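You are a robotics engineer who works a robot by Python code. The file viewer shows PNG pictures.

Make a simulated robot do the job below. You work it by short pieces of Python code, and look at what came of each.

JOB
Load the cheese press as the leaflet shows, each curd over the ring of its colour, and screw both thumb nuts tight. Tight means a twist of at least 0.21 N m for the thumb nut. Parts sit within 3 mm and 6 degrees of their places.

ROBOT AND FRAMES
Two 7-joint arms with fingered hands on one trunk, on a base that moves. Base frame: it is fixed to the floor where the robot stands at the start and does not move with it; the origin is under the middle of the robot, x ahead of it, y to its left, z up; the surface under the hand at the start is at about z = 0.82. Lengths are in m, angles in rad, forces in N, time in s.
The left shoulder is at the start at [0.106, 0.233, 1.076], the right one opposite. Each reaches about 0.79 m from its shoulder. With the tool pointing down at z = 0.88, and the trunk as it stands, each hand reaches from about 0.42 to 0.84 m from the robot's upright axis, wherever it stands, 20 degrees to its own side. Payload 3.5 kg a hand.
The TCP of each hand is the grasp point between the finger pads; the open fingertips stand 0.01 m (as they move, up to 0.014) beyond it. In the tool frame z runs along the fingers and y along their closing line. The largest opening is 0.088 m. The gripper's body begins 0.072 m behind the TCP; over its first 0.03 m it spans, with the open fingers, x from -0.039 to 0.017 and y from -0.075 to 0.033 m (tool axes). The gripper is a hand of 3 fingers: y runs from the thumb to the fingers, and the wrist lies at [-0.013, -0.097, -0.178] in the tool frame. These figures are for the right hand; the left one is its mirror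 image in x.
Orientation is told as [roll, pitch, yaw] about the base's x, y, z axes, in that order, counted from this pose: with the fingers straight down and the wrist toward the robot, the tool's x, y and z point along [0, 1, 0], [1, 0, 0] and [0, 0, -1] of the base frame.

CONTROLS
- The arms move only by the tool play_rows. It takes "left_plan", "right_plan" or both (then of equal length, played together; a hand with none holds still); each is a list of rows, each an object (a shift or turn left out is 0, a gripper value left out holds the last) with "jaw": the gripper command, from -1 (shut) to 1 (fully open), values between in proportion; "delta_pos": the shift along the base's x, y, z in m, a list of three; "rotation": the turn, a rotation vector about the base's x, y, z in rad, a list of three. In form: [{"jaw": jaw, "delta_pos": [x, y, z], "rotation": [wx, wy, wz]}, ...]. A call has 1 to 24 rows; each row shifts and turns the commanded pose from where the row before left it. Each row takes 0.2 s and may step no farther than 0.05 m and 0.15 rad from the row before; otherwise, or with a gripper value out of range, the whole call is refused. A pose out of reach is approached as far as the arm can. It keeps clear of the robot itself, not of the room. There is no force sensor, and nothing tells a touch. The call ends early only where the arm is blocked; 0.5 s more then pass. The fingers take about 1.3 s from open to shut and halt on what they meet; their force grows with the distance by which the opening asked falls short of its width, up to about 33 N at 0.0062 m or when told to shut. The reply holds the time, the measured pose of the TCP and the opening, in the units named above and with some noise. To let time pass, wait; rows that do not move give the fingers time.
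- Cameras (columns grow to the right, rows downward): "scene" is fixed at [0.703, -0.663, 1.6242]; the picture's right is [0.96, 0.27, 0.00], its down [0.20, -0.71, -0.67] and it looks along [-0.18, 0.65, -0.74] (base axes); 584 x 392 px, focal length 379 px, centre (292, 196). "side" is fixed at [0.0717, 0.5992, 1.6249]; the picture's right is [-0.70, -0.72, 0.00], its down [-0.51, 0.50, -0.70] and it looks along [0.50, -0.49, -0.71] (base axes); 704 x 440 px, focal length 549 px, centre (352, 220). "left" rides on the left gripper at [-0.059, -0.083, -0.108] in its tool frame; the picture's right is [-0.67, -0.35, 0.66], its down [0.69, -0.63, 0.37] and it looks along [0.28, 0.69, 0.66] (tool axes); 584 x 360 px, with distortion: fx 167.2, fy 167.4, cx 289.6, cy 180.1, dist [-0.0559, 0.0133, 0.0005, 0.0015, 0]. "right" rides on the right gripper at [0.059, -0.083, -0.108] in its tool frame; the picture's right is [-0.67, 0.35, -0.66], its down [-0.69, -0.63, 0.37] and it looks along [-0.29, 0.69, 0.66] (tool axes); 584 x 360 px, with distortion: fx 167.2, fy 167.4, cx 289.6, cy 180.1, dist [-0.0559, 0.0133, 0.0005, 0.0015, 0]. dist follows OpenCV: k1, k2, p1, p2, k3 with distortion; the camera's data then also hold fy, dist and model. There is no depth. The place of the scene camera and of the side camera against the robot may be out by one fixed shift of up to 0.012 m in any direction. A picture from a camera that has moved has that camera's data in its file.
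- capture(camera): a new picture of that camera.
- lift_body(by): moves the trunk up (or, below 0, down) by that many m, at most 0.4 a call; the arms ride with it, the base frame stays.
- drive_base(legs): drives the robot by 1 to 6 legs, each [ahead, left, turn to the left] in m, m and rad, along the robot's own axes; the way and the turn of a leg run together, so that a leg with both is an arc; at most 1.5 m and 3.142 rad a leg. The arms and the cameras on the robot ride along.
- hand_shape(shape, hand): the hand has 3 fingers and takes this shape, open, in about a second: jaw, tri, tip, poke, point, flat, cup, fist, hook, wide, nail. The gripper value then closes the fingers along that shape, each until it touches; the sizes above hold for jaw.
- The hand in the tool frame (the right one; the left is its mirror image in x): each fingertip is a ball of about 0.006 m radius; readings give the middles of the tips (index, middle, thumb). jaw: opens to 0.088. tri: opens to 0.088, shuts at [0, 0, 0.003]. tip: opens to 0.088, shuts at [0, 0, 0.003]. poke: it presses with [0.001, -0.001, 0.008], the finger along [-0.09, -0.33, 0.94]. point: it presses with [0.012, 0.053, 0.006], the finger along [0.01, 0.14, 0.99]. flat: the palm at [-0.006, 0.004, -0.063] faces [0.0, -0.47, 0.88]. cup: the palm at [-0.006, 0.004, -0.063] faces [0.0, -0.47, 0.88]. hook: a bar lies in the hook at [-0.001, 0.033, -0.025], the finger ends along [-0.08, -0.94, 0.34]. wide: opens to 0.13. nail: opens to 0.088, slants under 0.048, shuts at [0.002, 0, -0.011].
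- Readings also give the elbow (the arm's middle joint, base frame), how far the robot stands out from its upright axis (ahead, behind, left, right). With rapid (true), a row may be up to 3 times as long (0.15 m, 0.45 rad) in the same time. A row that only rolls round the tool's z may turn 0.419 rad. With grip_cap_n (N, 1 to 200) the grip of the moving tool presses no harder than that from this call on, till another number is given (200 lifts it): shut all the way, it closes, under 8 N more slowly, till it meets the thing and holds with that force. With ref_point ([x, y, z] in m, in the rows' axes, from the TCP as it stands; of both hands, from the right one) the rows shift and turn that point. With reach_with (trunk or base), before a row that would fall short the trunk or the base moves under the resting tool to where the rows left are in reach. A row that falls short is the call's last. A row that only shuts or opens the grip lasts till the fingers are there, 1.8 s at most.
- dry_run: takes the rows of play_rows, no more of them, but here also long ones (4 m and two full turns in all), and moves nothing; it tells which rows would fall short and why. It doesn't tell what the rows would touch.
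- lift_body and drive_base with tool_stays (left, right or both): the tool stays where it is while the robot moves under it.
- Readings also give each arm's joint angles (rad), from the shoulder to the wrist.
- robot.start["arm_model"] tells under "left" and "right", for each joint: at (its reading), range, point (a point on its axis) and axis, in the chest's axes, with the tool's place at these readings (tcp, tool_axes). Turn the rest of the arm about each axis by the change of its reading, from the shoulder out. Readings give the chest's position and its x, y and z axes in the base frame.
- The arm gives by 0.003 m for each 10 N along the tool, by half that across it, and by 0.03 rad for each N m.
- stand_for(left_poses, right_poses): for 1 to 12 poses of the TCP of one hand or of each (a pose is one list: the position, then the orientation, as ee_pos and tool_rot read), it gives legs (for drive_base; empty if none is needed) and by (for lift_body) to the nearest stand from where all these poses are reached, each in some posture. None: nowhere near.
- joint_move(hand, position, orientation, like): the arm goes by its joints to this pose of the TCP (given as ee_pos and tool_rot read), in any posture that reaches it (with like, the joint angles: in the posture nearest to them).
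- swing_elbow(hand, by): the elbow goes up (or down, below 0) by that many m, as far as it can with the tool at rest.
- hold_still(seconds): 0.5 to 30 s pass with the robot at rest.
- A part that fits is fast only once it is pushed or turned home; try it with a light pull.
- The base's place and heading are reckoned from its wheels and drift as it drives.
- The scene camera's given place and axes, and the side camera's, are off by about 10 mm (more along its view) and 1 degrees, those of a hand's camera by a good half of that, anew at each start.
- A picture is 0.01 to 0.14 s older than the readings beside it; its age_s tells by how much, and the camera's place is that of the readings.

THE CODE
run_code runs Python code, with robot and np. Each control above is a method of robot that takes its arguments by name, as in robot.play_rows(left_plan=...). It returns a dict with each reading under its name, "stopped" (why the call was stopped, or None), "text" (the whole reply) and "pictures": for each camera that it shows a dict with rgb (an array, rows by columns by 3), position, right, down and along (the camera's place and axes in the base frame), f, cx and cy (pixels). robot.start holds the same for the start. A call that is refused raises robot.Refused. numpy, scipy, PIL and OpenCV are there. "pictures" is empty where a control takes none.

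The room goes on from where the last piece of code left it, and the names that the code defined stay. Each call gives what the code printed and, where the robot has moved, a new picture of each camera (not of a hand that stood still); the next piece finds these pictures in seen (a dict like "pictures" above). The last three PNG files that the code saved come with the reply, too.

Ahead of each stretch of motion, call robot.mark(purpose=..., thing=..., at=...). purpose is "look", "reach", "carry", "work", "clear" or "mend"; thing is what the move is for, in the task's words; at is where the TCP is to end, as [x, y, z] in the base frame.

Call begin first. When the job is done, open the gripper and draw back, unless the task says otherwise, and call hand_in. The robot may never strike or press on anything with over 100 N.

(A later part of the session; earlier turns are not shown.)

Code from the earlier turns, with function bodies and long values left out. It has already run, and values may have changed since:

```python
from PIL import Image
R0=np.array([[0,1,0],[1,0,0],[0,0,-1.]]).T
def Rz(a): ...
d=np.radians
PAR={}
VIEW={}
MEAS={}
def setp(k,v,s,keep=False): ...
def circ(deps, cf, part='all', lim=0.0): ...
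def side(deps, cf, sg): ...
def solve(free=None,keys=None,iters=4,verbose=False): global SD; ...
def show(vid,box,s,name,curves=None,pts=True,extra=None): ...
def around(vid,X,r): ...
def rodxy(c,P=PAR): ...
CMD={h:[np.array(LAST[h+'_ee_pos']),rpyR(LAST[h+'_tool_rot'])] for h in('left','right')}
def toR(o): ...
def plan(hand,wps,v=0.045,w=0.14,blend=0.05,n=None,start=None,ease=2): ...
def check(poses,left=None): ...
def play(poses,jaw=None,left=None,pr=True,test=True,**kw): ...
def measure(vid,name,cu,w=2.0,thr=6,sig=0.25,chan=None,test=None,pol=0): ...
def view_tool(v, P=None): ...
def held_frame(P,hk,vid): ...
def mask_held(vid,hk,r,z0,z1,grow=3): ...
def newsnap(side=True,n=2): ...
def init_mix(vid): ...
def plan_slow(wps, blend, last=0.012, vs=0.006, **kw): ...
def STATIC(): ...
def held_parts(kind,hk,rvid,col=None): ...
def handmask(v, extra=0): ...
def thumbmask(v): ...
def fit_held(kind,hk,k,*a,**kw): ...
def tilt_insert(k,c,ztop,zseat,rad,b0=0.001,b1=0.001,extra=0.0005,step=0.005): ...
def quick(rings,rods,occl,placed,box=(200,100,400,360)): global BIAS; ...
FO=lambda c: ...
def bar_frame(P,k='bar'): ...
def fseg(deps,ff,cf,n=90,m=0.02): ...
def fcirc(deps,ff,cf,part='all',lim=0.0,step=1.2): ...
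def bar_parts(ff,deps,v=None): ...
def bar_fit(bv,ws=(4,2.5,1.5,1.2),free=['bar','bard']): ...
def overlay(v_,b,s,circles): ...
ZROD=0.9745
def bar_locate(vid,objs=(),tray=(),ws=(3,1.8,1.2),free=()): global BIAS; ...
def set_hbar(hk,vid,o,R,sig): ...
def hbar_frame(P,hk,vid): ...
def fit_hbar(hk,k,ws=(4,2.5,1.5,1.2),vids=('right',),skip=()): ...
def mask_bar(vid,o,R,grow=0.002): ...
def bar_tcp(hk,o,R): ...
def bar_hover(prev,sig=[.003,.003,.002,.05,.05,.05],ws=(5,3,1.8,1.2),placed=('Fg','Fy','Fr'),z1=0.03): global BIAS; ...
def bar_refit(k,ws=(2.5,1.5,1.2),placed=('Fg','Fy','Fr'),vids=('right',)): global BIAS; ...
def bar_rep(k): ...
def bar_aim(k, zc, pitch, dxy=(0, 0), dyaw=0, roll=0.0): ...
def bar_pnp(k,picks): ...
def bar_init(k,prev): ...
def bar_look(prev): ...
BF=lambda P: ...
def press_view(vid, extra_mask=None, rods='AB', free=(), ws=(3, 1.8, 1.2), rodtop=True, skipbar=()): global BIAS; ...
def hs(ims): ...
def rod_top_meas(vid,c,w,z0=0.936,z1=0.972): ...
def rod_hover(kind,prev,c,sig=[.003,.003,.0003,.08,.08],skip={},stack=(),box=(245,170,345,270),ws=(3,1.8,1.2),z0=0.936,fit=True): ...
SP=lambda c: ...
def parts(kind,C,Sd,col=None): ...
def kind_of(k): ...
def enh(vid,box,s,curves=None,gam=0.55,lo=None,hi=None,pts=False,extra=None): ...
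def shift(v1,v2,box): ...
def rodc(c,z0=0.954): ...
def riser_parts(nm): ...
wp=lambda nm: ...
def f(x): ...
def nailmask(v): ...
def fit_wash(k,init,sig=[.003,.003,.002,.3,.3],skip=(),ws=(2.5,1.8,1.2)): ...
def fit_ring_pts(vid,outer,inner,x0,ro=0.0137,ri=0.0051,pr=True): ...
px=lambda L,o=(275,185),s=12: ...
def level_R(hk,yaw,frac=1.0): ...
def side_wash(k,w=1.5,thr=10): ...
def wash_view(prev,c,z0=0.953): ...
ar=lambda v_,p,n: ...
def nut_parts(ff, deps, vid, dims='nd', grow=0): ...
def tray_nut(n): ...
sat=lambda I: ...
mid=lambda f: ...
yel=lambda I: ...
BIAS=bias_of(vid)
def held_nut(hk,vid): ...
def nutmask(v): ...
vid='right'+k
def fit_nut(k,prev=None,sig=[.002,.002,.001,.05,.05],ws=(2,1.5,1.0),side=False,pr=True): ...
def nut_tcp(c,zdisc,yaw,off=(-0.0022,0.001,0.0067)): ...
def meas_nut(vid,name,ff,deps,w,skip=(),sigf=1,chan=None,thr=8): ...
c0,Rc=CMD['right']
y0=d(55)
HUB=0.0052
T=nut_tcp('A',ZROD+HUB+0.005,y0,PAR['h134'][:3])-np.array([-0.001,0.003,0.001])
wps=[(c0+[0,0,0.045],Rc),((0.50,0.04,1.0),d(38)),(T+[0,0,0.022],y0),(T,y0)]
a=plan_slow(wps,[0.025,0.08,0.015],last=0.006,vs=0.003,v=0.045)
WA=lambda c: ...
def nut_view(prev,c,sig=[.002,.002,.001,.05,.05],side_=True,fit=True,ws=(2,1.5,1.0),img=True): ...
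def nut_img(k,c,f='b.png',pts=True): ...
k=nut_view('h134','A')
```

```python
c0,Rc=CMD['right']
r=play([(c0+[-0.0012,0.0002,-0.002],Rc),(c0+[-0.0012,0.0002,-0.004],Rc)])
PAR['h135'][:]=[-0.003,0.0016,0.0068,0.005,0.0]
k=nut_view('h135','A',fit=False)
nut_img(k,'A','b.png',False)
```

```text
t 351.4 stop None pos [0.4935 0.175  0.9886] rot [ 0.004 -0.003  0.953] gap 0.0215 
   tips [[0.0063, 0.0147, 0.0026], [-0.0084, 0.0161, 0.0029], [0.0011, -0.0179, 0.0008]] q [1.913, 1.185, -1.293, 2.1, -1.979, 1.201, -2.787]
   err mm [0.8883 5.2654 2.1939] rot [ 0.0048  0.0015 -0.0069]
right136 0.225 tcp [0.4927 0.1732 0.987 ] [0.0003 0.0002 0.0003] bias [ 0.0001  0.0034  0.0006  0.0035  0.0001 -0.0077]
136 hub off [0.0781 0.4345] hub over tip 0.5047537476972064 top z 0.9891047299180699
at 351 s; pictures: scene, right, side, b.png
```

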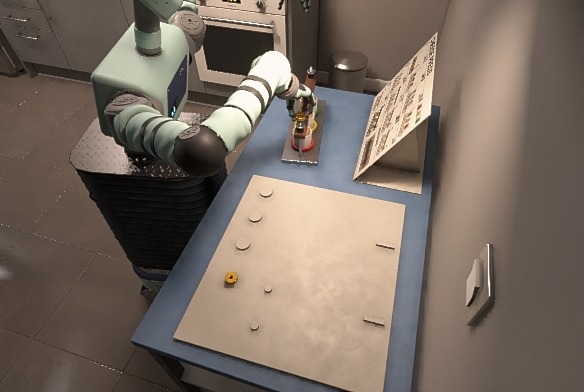

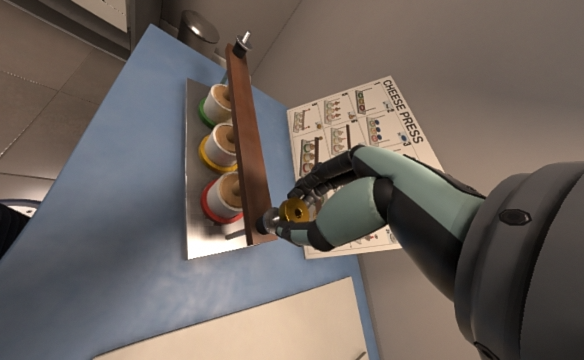

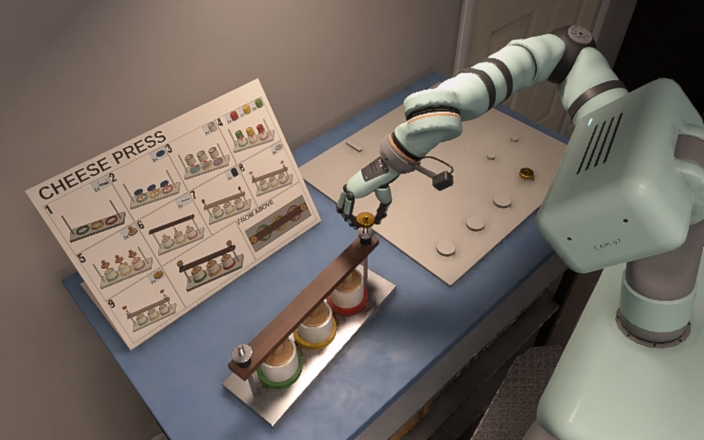

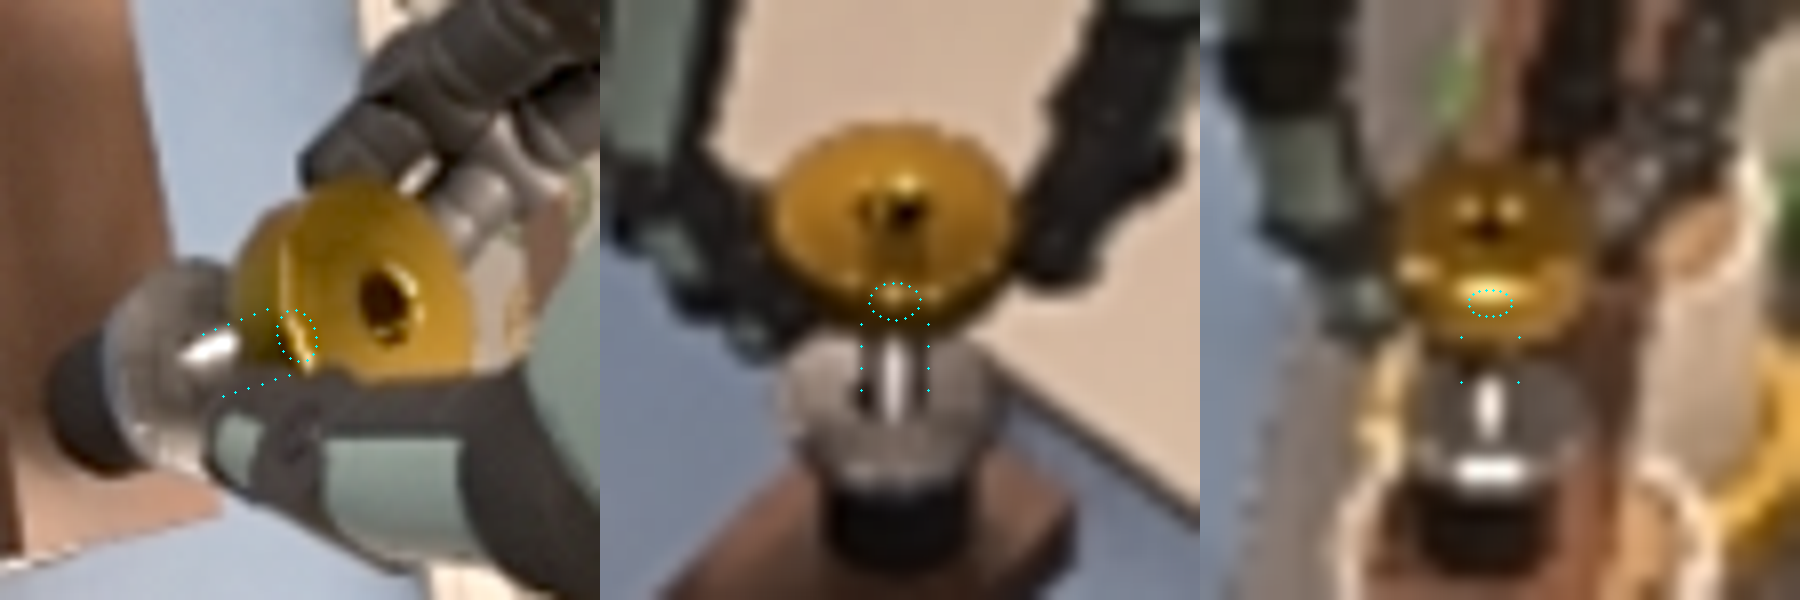

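```python
c0,Rc=CMD['right']
r=play([(c0+[0,-0.0002,-0.002],Rc),(c0+[0,-0.0002,-0.0035],Rc)])
kp=k; k=nut_view('h'+kp,'A',fit=False)
print('in-hand shift px',shift('right'+kp,'right'+k,(285,203,306,220)))
nut_img(k,'A','b.png',False)
```

```text
t 352.0 stop None pos [0.4924 0.1731 0.9833] rot [ 0.004 -0.003  0.953] gap 0.0216 
   tips [[0.0063, 0.0147, 0.0026], [-0.0086, 0.017, 0.003], [0.0011, -0.0179, 0.0008]] q [1.908, 1.185, -1.295, 2.105, -1.986, 1.196, -2.78]
   err mm [-0.2117  3.5654  0.3939] rot [ 0.0048  0.0015 -0.0069]
right137 0.237 tcp [0.4921 0.1725 0.9841] [0.0003 0.0002 0.0003] bias [-0.0005  0.003   0.0012  0.0049 -0.0015 -0.0077]
137 hub off [-0.4659 -0.1962] hub over tip -2.3617395496509097 top z 0.9862382538738442
in-hand shift px [ 0.0584 -0.2431]
at 352 s; pictures: scene, right, side, b.png
```

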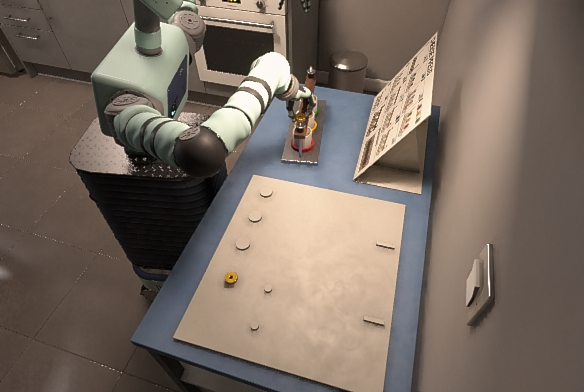

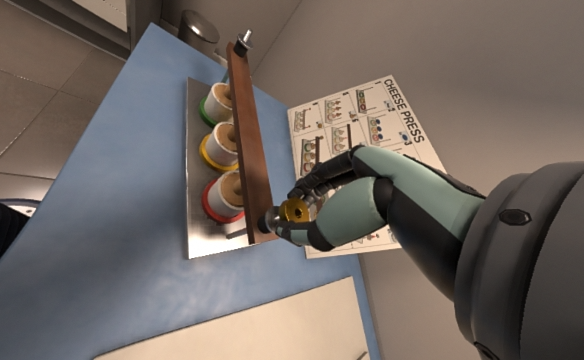

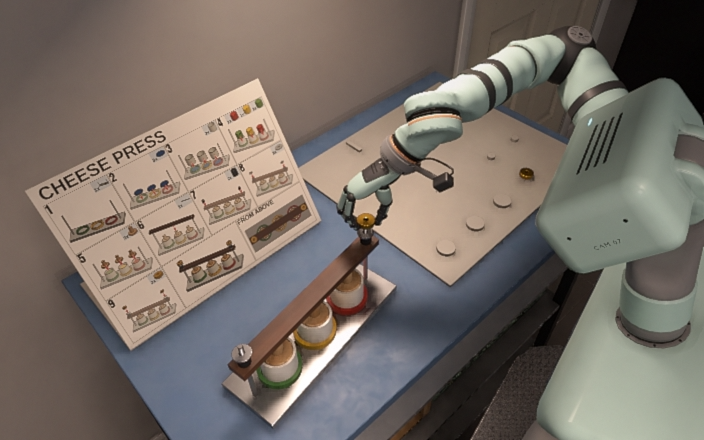

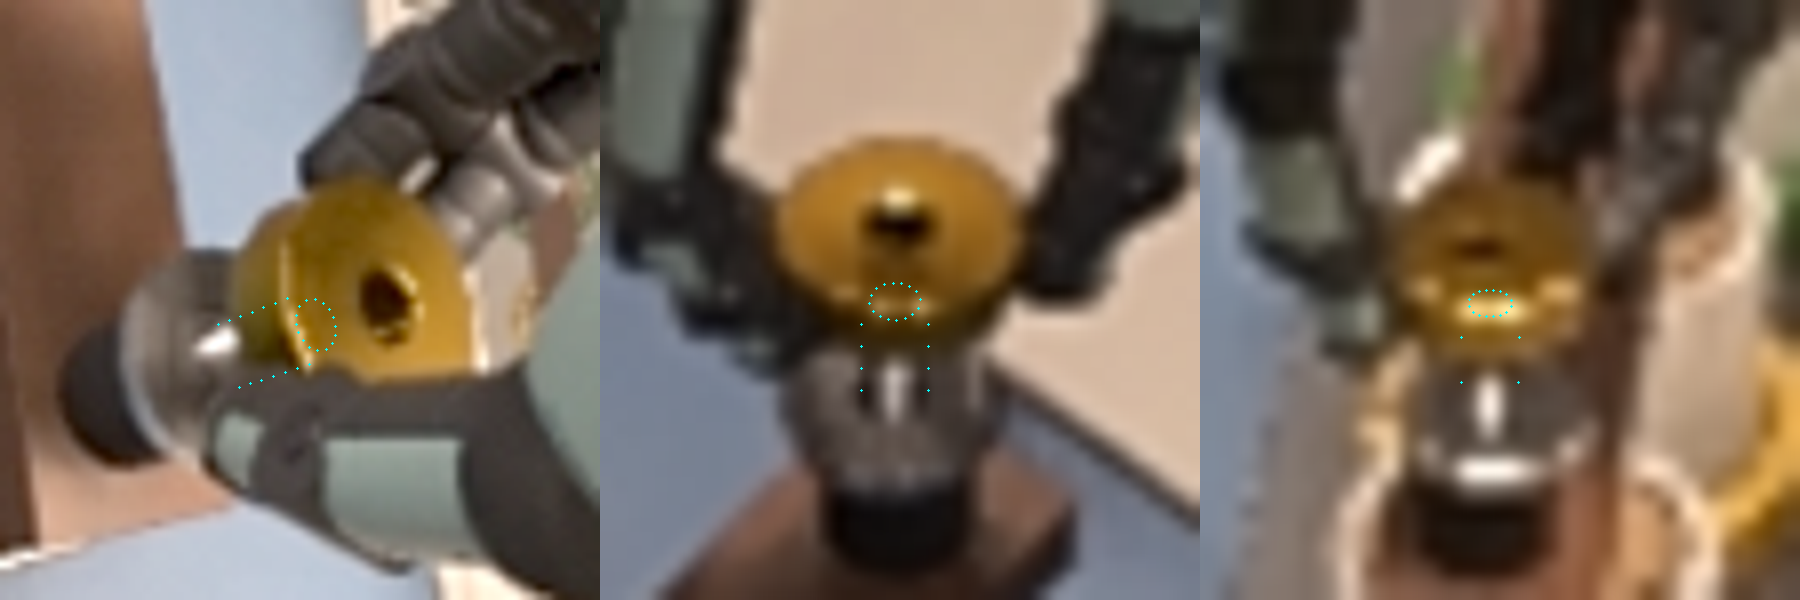

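```python
c0,Rc=CMD['right']
r=play([(c0+[0.0003,0.0001,-0.002],Rc)])
kp=k; k=nut_view('h'+kp,'A',fit=False)
print('in-hand shift px',shift('right136','right'+k,(285,203,306,220)))
for kk in('135','136','137',k):
    b=ar('side'+kk,np.r_[rodxy('A'),0.985],11)
    print(kk,shift('side136','side'+kk,(b[0]+3,b[1],b[2]-3,b[3]-6)))
nut_img(k,'A','b.png',False)
```

```text
t 352.6 stop None pos [0.4926 0.173  0.9819] rot [ 0.004 -0.003  0.953] gap 0.0216 
   tips [[0.0063, 0.0147, 0.0026], [-0.0086, 0.017, 0.003], [0.0011, -0.0179, 0.0008]] q [1.902, 1.183, -1.299, 2.105, -1.991, 1.192, -2.779]
   err mm [-0.3117  3.3654  0.9939] rot [ 0.0048  0.0015 -0.0069]
right138 0.209 tcp [0.4924 0.1725 0.9815] [0.0003 0.0002 0.0003] bias [-0.0005  0.0029  0.0006  0.0048 -0.0011 -0.0072]
138 hub off [-0.2139 -0.1963] hub over tip -5.021017842592679 top z 0.9835789723411514
in-hand shift px [ 0.0254 -0.1148]
135 [-0.8848 -2.8104]
136 [-0. -0.]
137 [-0.0076  1.0146]
138 [0.1167 2.0245]
at 353 s; pictures: scene, side, b.png
```

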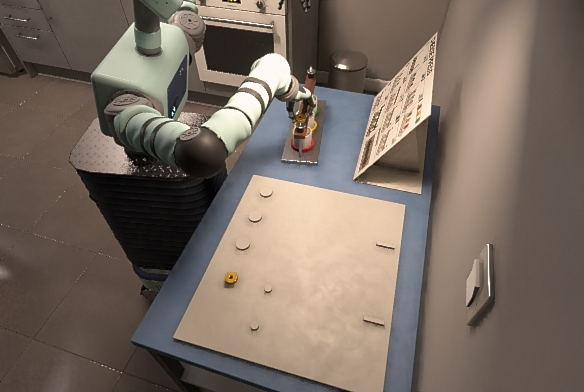

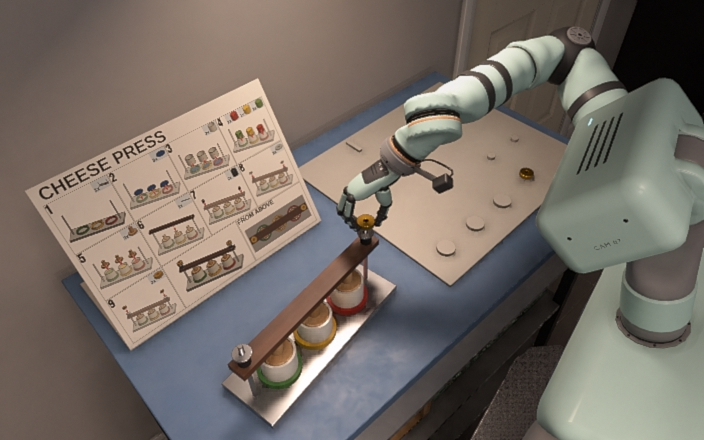

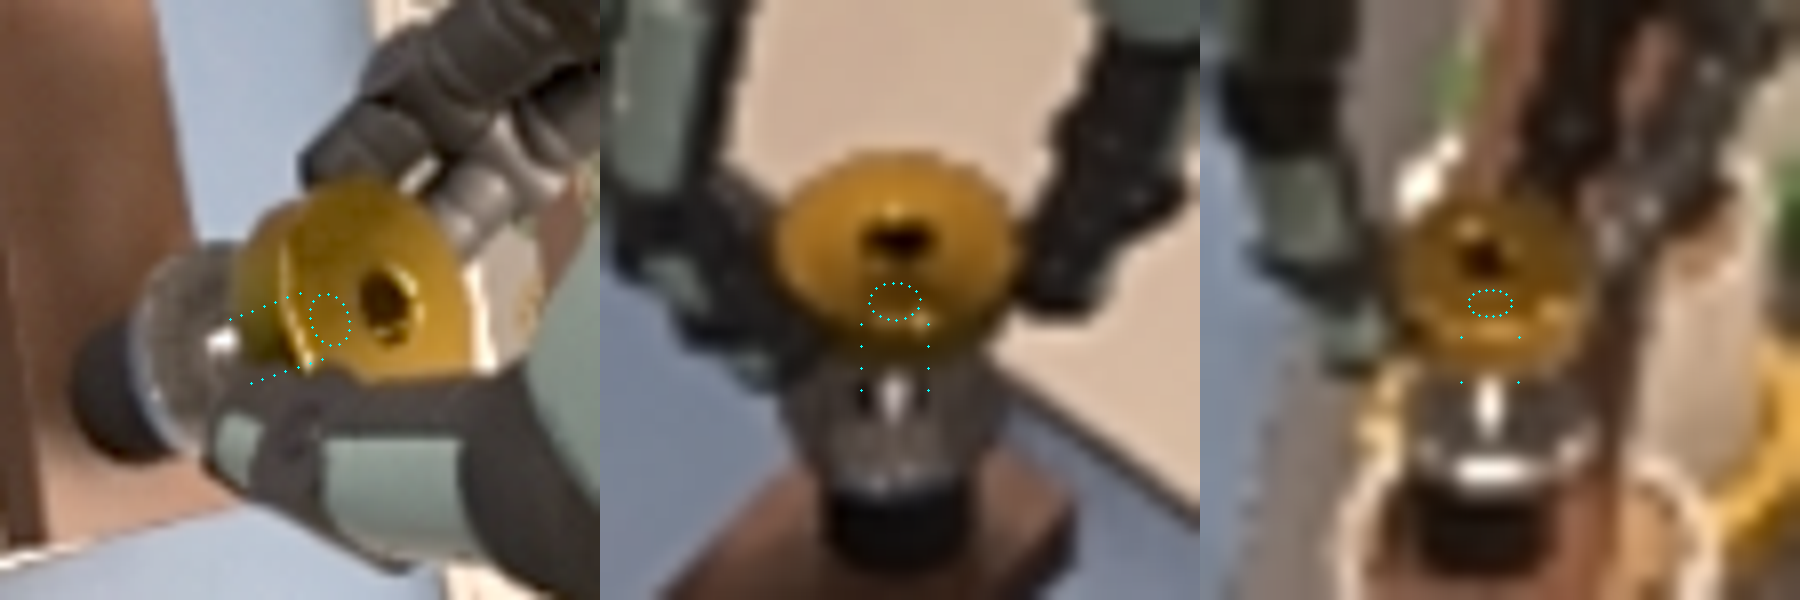

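```python
zs=[view_tool('right'+k)[0][2]]
for i in range(5):
    c0,Rc=CMD['right']
    r=play([(c0+[0,0,-0.0025],Rc)],pr=False)
    kp=k; k=nut_view('h'+kp,'A',fit=False,img=False)
    sh=shift('right136','right'+k,(285,203,306,220)); zs.append(view_tool('right'+k)[0][2])
    print('   in-hand shift px',sh,'dz',(zs[-1]-zs[-2])*1000,r['right_fingertips'])
    if zs[-2]-zs[-1]<0.0016 or np.linalg.norm(sh)>0.55 or BIAS[2]>0.0019: break
nut_img(k,'A','b.png',False)
```

```text
right139 0.227 tcp [0.4922 0.1725 0.9796] [0.0003 0.0002 0.0003] bias [-0.0007  0.0028  0.0012  0.0048 -0.0008 -0.0072]
139 hub off [-0.3963 -0.2334] hub over tip -6.885548941189201 top z 0.9817144379506786
   in-hand shift px [ 0.035  -0.3652] dz -1.8634868350038136 [[0.0053, 0.0159, 0.0027], [-0.0086, 0.017, 0.003], [0.0011, -0.0179, 0.0008]]
right140 0.225 tcp [0.4926 0.1722 0.9774] [0.0003 0.0002 0.0003] bias [-0.0003  0.0025  0.0015  0.0053 -0.0012 -0.0076]
140 hub off [-0.0082 -0.5465] hub over tip -9.119615249039148 top z 0.9794803739614977
   in-hand shift px [ 0.2058 -0.4648] dz -2.235411619155747 [[0.0053, 0.0159, 0.0027], [-0.0086, 0.017, 0.003], [0.0011, -0.0179, 0.0008]]
right141 0.227 tcp [0.4928 0.1721 0.9738] [0.0003 0.0002 0.0003] bias [-0.0001  0.0025  0.0004  0.0041  0.     -0.0077]
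141 hub off [ 0.1424 -0.5885] hub over tip -12.653886282100402 top z 0.9759460917711686
   in-hand shift px [ 0.2181 -0.4558] dz -3.5305736637248897 [[0.0053, 0.0159, 0.0027], [-0.0086, 0.017, 0.003], [0.0018, -0.018, 0.0029]]
right142 0.206 tcp [0.4924 0.1727 0.9721] [0.0003 0.0002 0.0003] bias [-0.0005  0.003   0.0012  0.0051 -0.0015 -0.0081]
142 hub off [-0.1862 -0.0444] hub over tip -14.349126148845981 top z 0.9742508661216028
   in-hand shift px [ 0.0705 -0.8083] dz -1.6999400489150496 [[0.0051, 0.0165, 0.0046], [-0.0086, 0.017, 0.003], [0.002, -0.0166, 0.0027]]
at 355 s; pictures: scene, right, side, b.png
```

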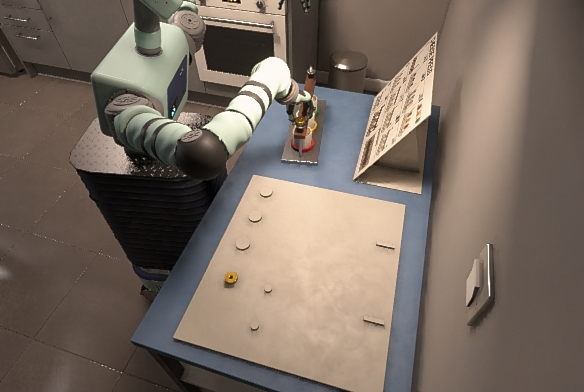

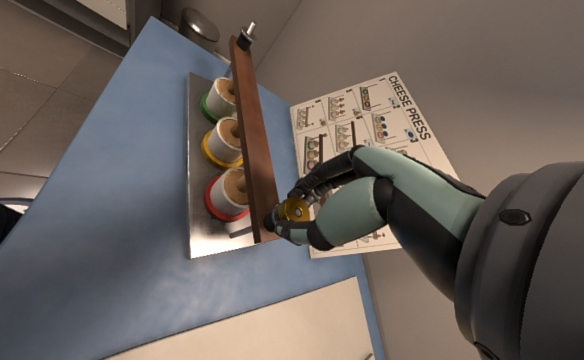

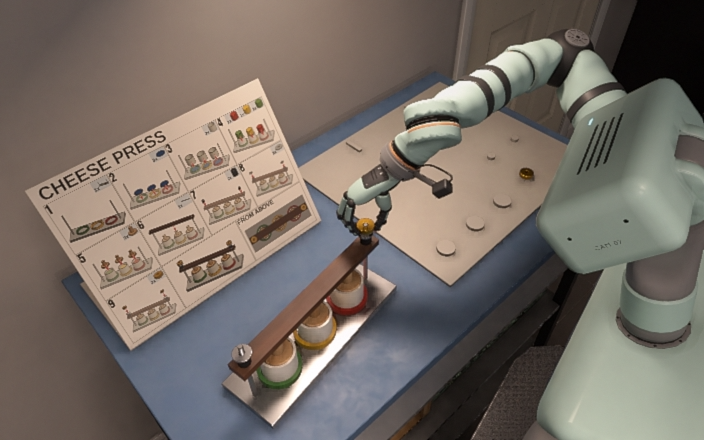

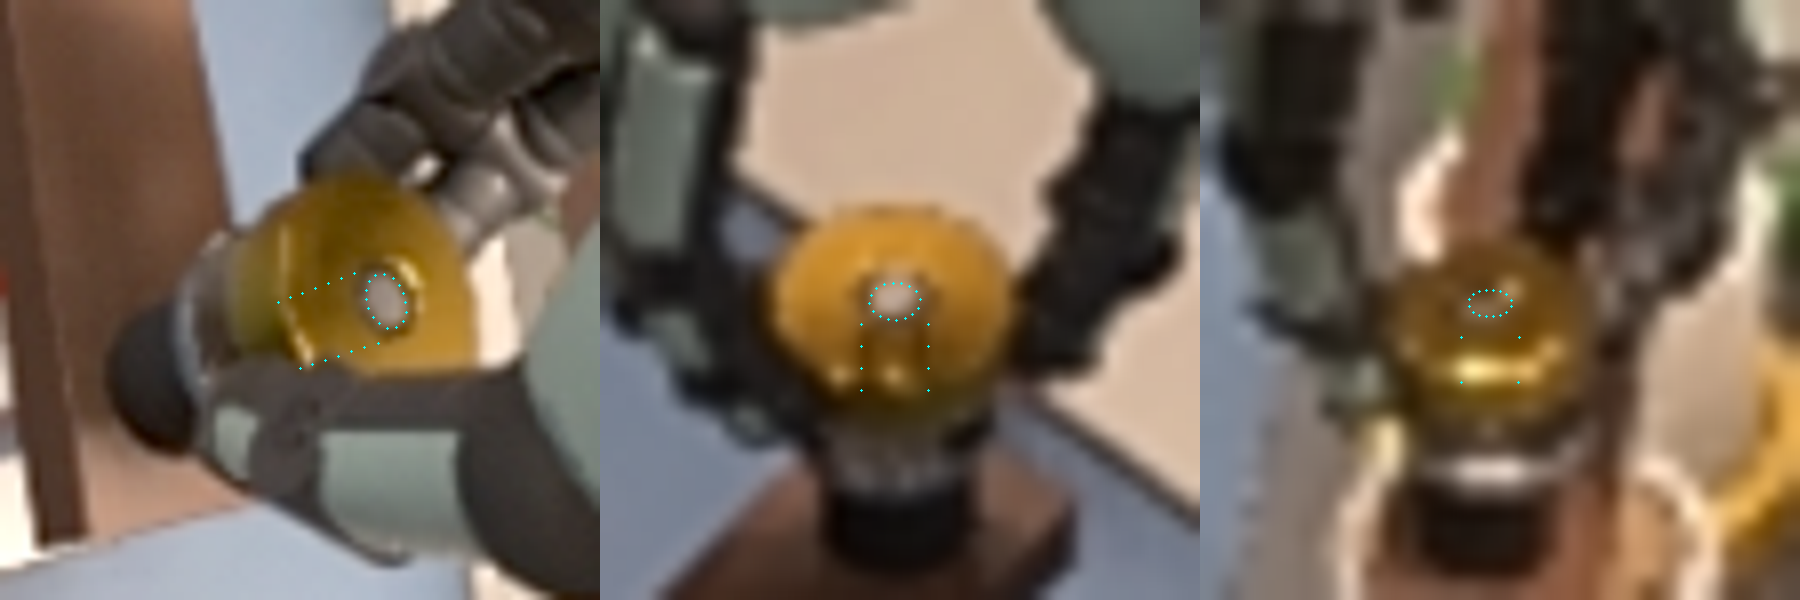

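```python
c0,Rc=CMD['right']
r=play([(c0+[0.0003,0.0002,-0.0017],Rc)])
kp=k; k=nut_view('h'+kp,'A',fit=False,img=False)
print('in-hand shift px',shift('right'+kp,'right'+k,(285,203,306,220)))
b=ar('side'+k,np.r_[rodxy('A'),0.972],11)
print(k,shift('side'+kp,'side'+k,(b[0]+2,b[1],b[2]-2,b[1]+8)),shift('side141','side142',(b[0]+2,b[1]-1,b[2]-2,b[1]+7)))
nut_img(k,'A','b.png',False)
```

```text
t 355.3 stop None pos [0.4931 0.1744 0.9732] rot [ 0.002 -0.005  0.953] gap 0.0205 
   tips [[0.0051, 0.0165, 0.0046], [-0.0086, 0.017, 0.003], [0.002, -0.0179, 0.0031]] q [1.88, 1.182, -1.306, 2.114, -2.018, 1.173, -2.761]
   err mm [-0.1117  4.5654  3.9939] rot [ 0.0052 -0.0012 -0.0069]
right143 0.192 tcp [0.4924 0.1727 0.9722] [0.0003 0.0002 0.0003] bias [-0.0008  0.0029  0.003   0.0052 -0.0024 -0.0076]
143 hub off [-0.191   0.0039] hub over tip -14.248054335263438 top z 0.9743519414229654
in-hand shift px [-0.0696  0.1356]
143 [0.0101 0.0009] [-0.0427  0.6242]
at 355 s; pictures: scene, side, b.png
```

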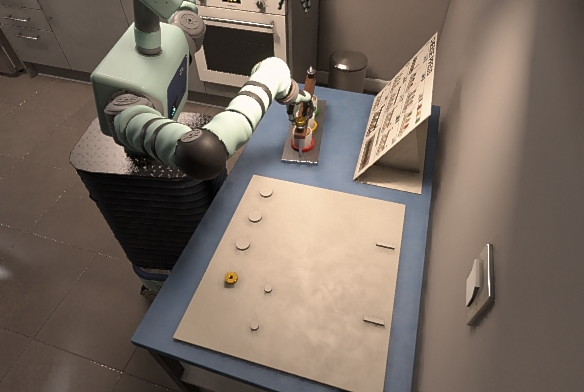

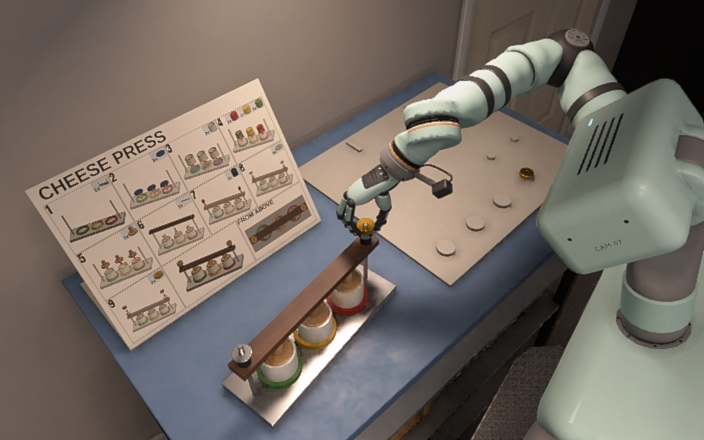

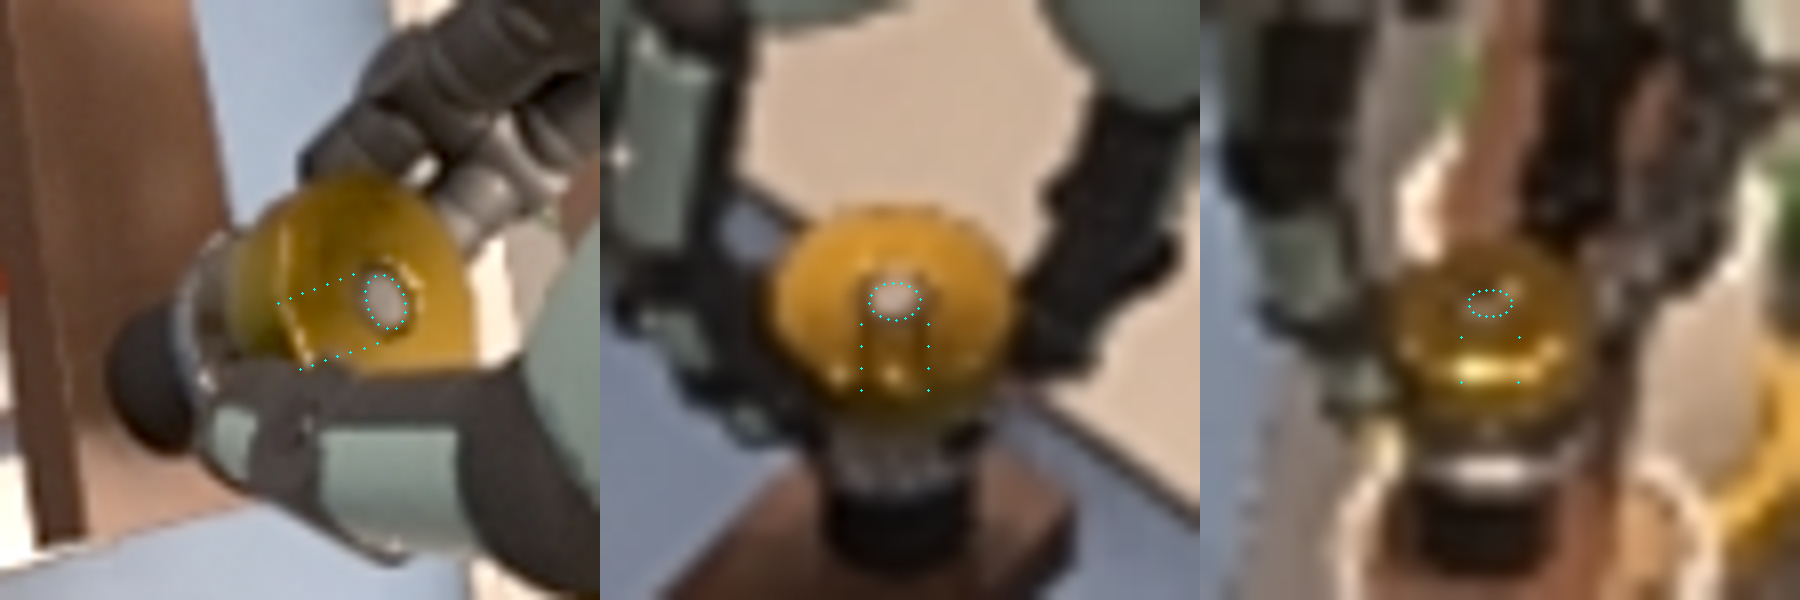

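```python
c0,Rc=CMD['right']
T,R=view_tool('right143')
ax_cmd=np.r_[np.array(rodxy('A'))-np.array([-0.0006,0.0029]),0]
print('axis in cmd',ax_cmd, 'tool off',(Rc@R0).T@(ax_cmd-np.r_[c0[:2],0]))
def turn_poses(ax,ang,step=0.149,dz=0,start=None,ease=True):
    c0,Rc=start or CMD['right']; n=int(np.ceil(abs(ang)/step))
    if ease:
        n+=1; w=np.ones(n); w[0]=w[-1]=0.5
    else: w=np.ones(n)
    u=np.cumsum(w)/w.sum(); a=np.r_[ax[:2],c0[2]]
    return [(a+Rz(ang*f)@(c0-a)+[0,0,dz*f],Rz(ang*f)@Rc) for f in u]
for end in(-100,-110,-120,-125,-130,-140):
    a=turn_poses(ax_cmd,d(end-55))
    print(end,len(a),check(a)[:260])
```

```text
axis in cmd [0.4966 0.1694 0.    ] tool off [-0.003   0.0016  0.    ]
-100 20 every row is in reach
-110 21 every row is in reach
-120 22 every row is in reach
-125 23 every row is in reach
-130 23 every row is in reach
-140 24 every row is in reach
at 355 s; pictures: scene, side
```

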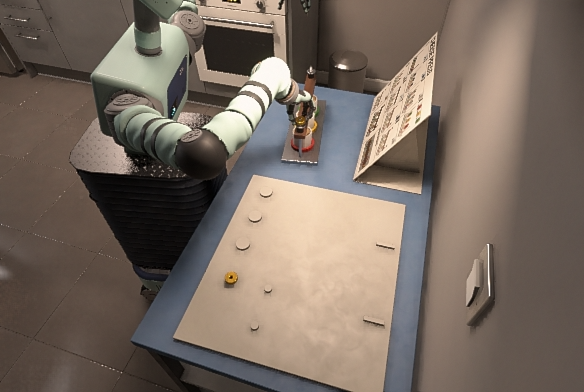

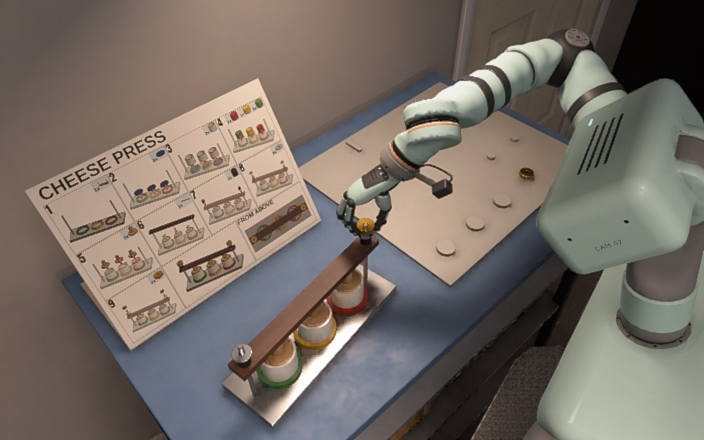

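```python
c0,Rc=CMD['right']
robot.mark(purpose='work',thing='thumb nut',at=[float(rodxy('A')[0]),float(rodxy('A')[1]),0.969])
a=turn_poses(ax_cmd,d(-100),dz=0.0003)
r=play(a); print(r['right_elbow'] if 'right_elbow' in r else [kk for kk in r if 'elbow' in kk])
kp=k; k=nut_view('h'+kp,'A',fit=False,img=False)
print('in-hand shift px',shift('right'+kp,'right'+k,(285,203,306,220)))
nut_img(k,'A','b.png',False)
```

```text
t 358.2 stop None pos [0.498  0.1753 0.9717] rot [ 0.007 -0.008 -0.792] gap 0.0219 
   tips [[0.0048, 0.0152, 0.0033], [-0.0086, 0.017, 0.003], [0.0004, -0.0186, 0.0015]] q [2.231, 0.707, -1.613, 1.827, -2.384, 2.288, -1.504]
   err mm [0.4    2.6454 2.1939] rot [-0.0007 -0.0106 -0.0066]
[0.4155, -0.0435, 1.2135]
right144 0.357 tcp [0.4982 0.1765 0.9718] [0.0002 0.0003 0.0003] bias [ 0.0006  0.0038  0.0023  0.001  -0.0106 -0.0086]
144 hub off [1.2616 0.9476] hub over tip -14.726389485786306 top z 0.9738734259215747
Traceback (most recent call last):
  File "code210", line 6, in <module>
    print('in-hand shift px',shift('right'+kp,'right'+k,(285,203,306,220)))
                             ~~~~~^^^^^^^^^^^^^^^^^^^^^^^^^^^^^^^^^^^^^^^^
  File "code143", line 7, in shift
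    M=np.eye(2,3,dtype=np.float32); cv2.findTransformECC(A,B_,M,cv2.MOTION_TRANSLATION,(3,100,1e-6),None,1); return M[:,2]
                                    ~~~~~~~~~~~~~~~~~~~~^^^^^^^^^^^^^^^^^^^^^^^^^^^^^^^^^^^^^^^^^^^^^^^^^^^
cv2.error: OpenCV(4.12.0) /io/opencv/modules/video/src/ecc.cpp:589: error: (-7:Iterations do not converge) The algorithm stopped before its convergence. The correlation is going to be minimized. Images may be uncorrelated or non-overlapped in function 'findTransformECC'
at 358 s; pictures: scene, right, side
```

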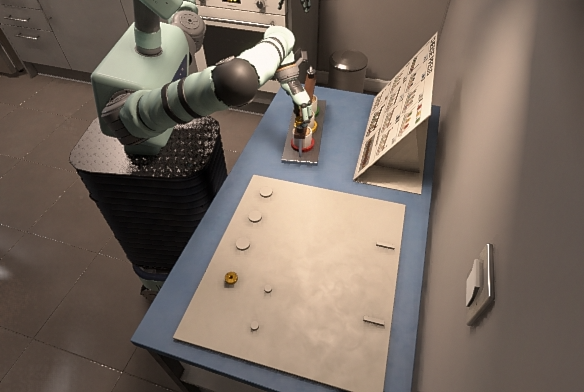

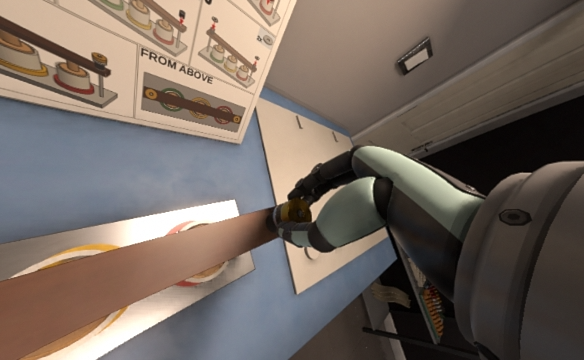

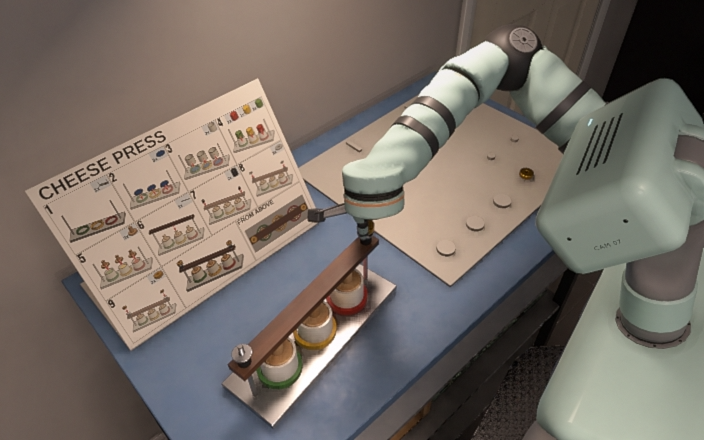

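```python
rc=[side([],lambda P:(*rodxy('A',P),0.957,ZROD-0.002,0.004),sg) for sg in(1,-1)]+[circ([],lambda P:(*rodxy('A',P),ZROD,0.003))]
ims=[enh(v_,(262,185,322,240),10,gam=0.6,hi=160,curves=c_) for v_,c_ in(('right143',None),('right144',None),('right144',rc))]
Image.fromarray(hs(ims)).save('b.png')
show('right144',(0,100,400,360),3.5,'a.png')
print(shift('side143','side144',(222,335,290,400)))
```

```text
[0.0232 0.0073]
at 358 s; pictures: b.png, a.png
```

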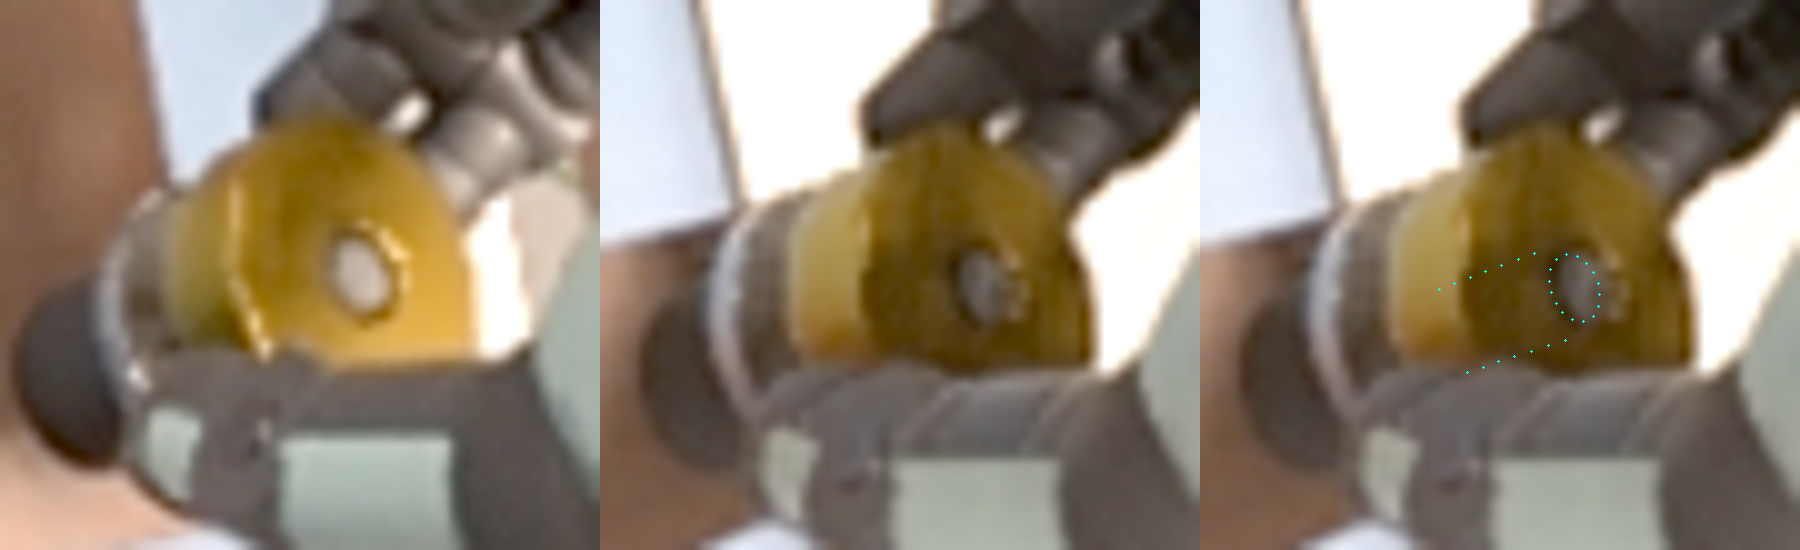

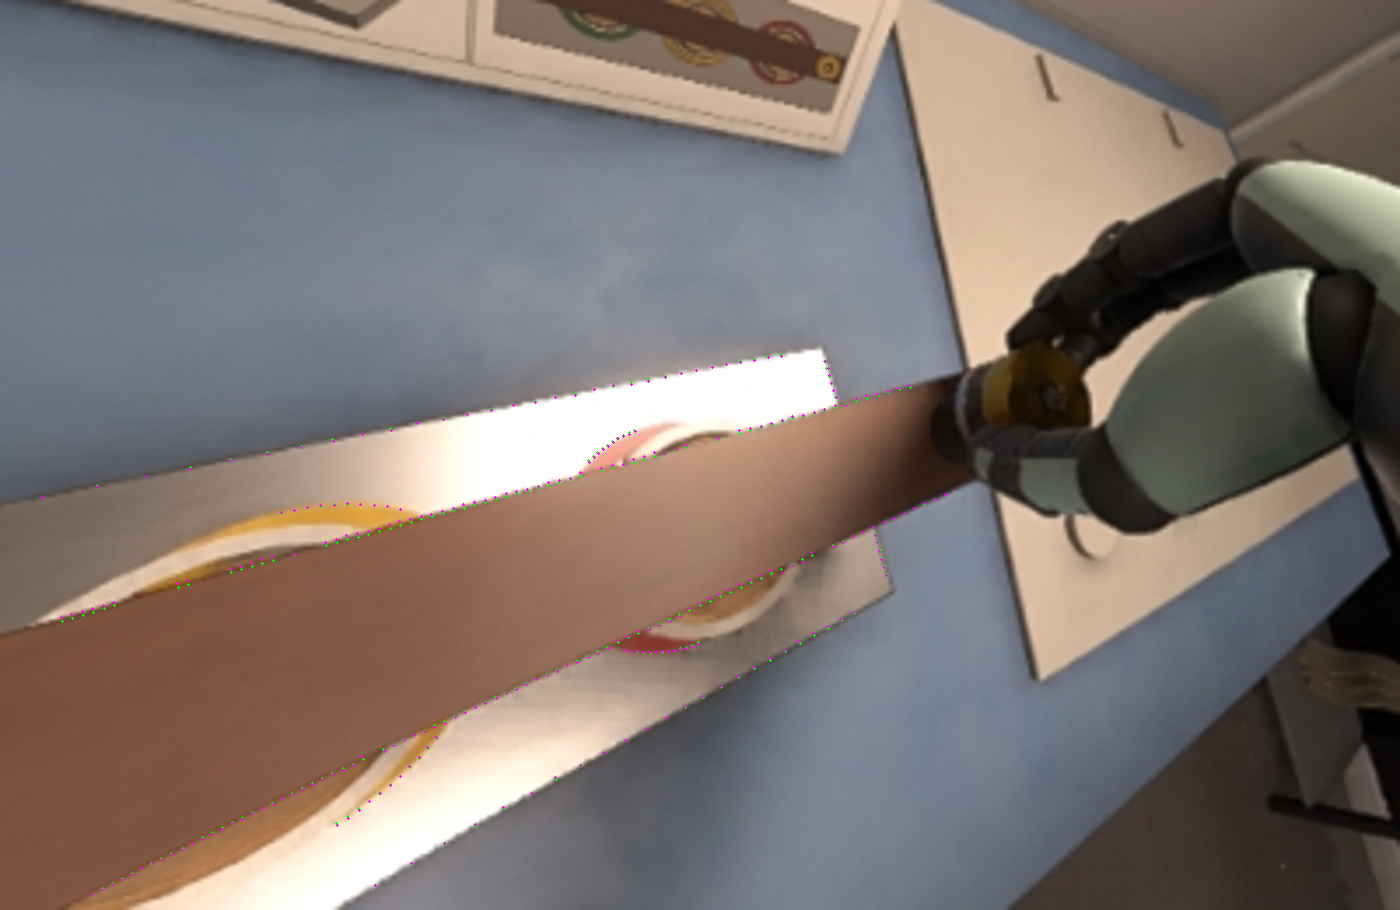

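```python
c0,Rc=CMD['right']
a=turn_poses(ax_cmd,d(-80),dz=0.0)
a=[(p+np.array([-0.0012,-0.0009,0])*min(1,(i+1)/4),R_) for i,(p,R_) in enumerate(a)]
r=play(a); print(r['right_elbow'])
kp=k; k=nut_view('h'+kp,'A',fit=False,img=False)
ims=[enh(v_,(262,185,322,240),10,gam=0.6,hi=160,curves=c_) for v_,c_ in(('right'+kp,None),('right'+k,None),('right'+k,rc))]
Image.fromarray(hs(ims)).save('b.png')
show('right'+k,(0,0,500,360),2.5,'a.png')
nut_img(k,'A','c.png',False)
```

```text
t 360.8 stop None pos [0.4977 0.1717 0.9714] rot [ 0.009 -0.011 -2.186] gap 0.0209 
   tips [[0.0047, 0.0167, 0.0027], [-0.0086, 0.017, 0.003], [0.002, -0.0173, 0.0016]] q [2.241, 0.532, -1.812, 1.244, -1.885, 2.592, -0.794]
   err mm [-1.0663  3.6276  1.8939] rot [-0.0142 -0.001  -0.0043]
[0.4157, 0.0052, 1.2028]
right145 0.216 tcp [0.5004 0.1716 0.9714] [0.0003 0.0003 0.0002] bias [ 0.0016  0.0035  0.0019 -0.0154 -0.0015 -0.0042]
145 hub off [ 1.032  -0.4904] hub over tip -15.141305945238326 top z 0.9734583128724698
at 361 s; pictures: scene, right, side, b.png, a.png, c.png
```

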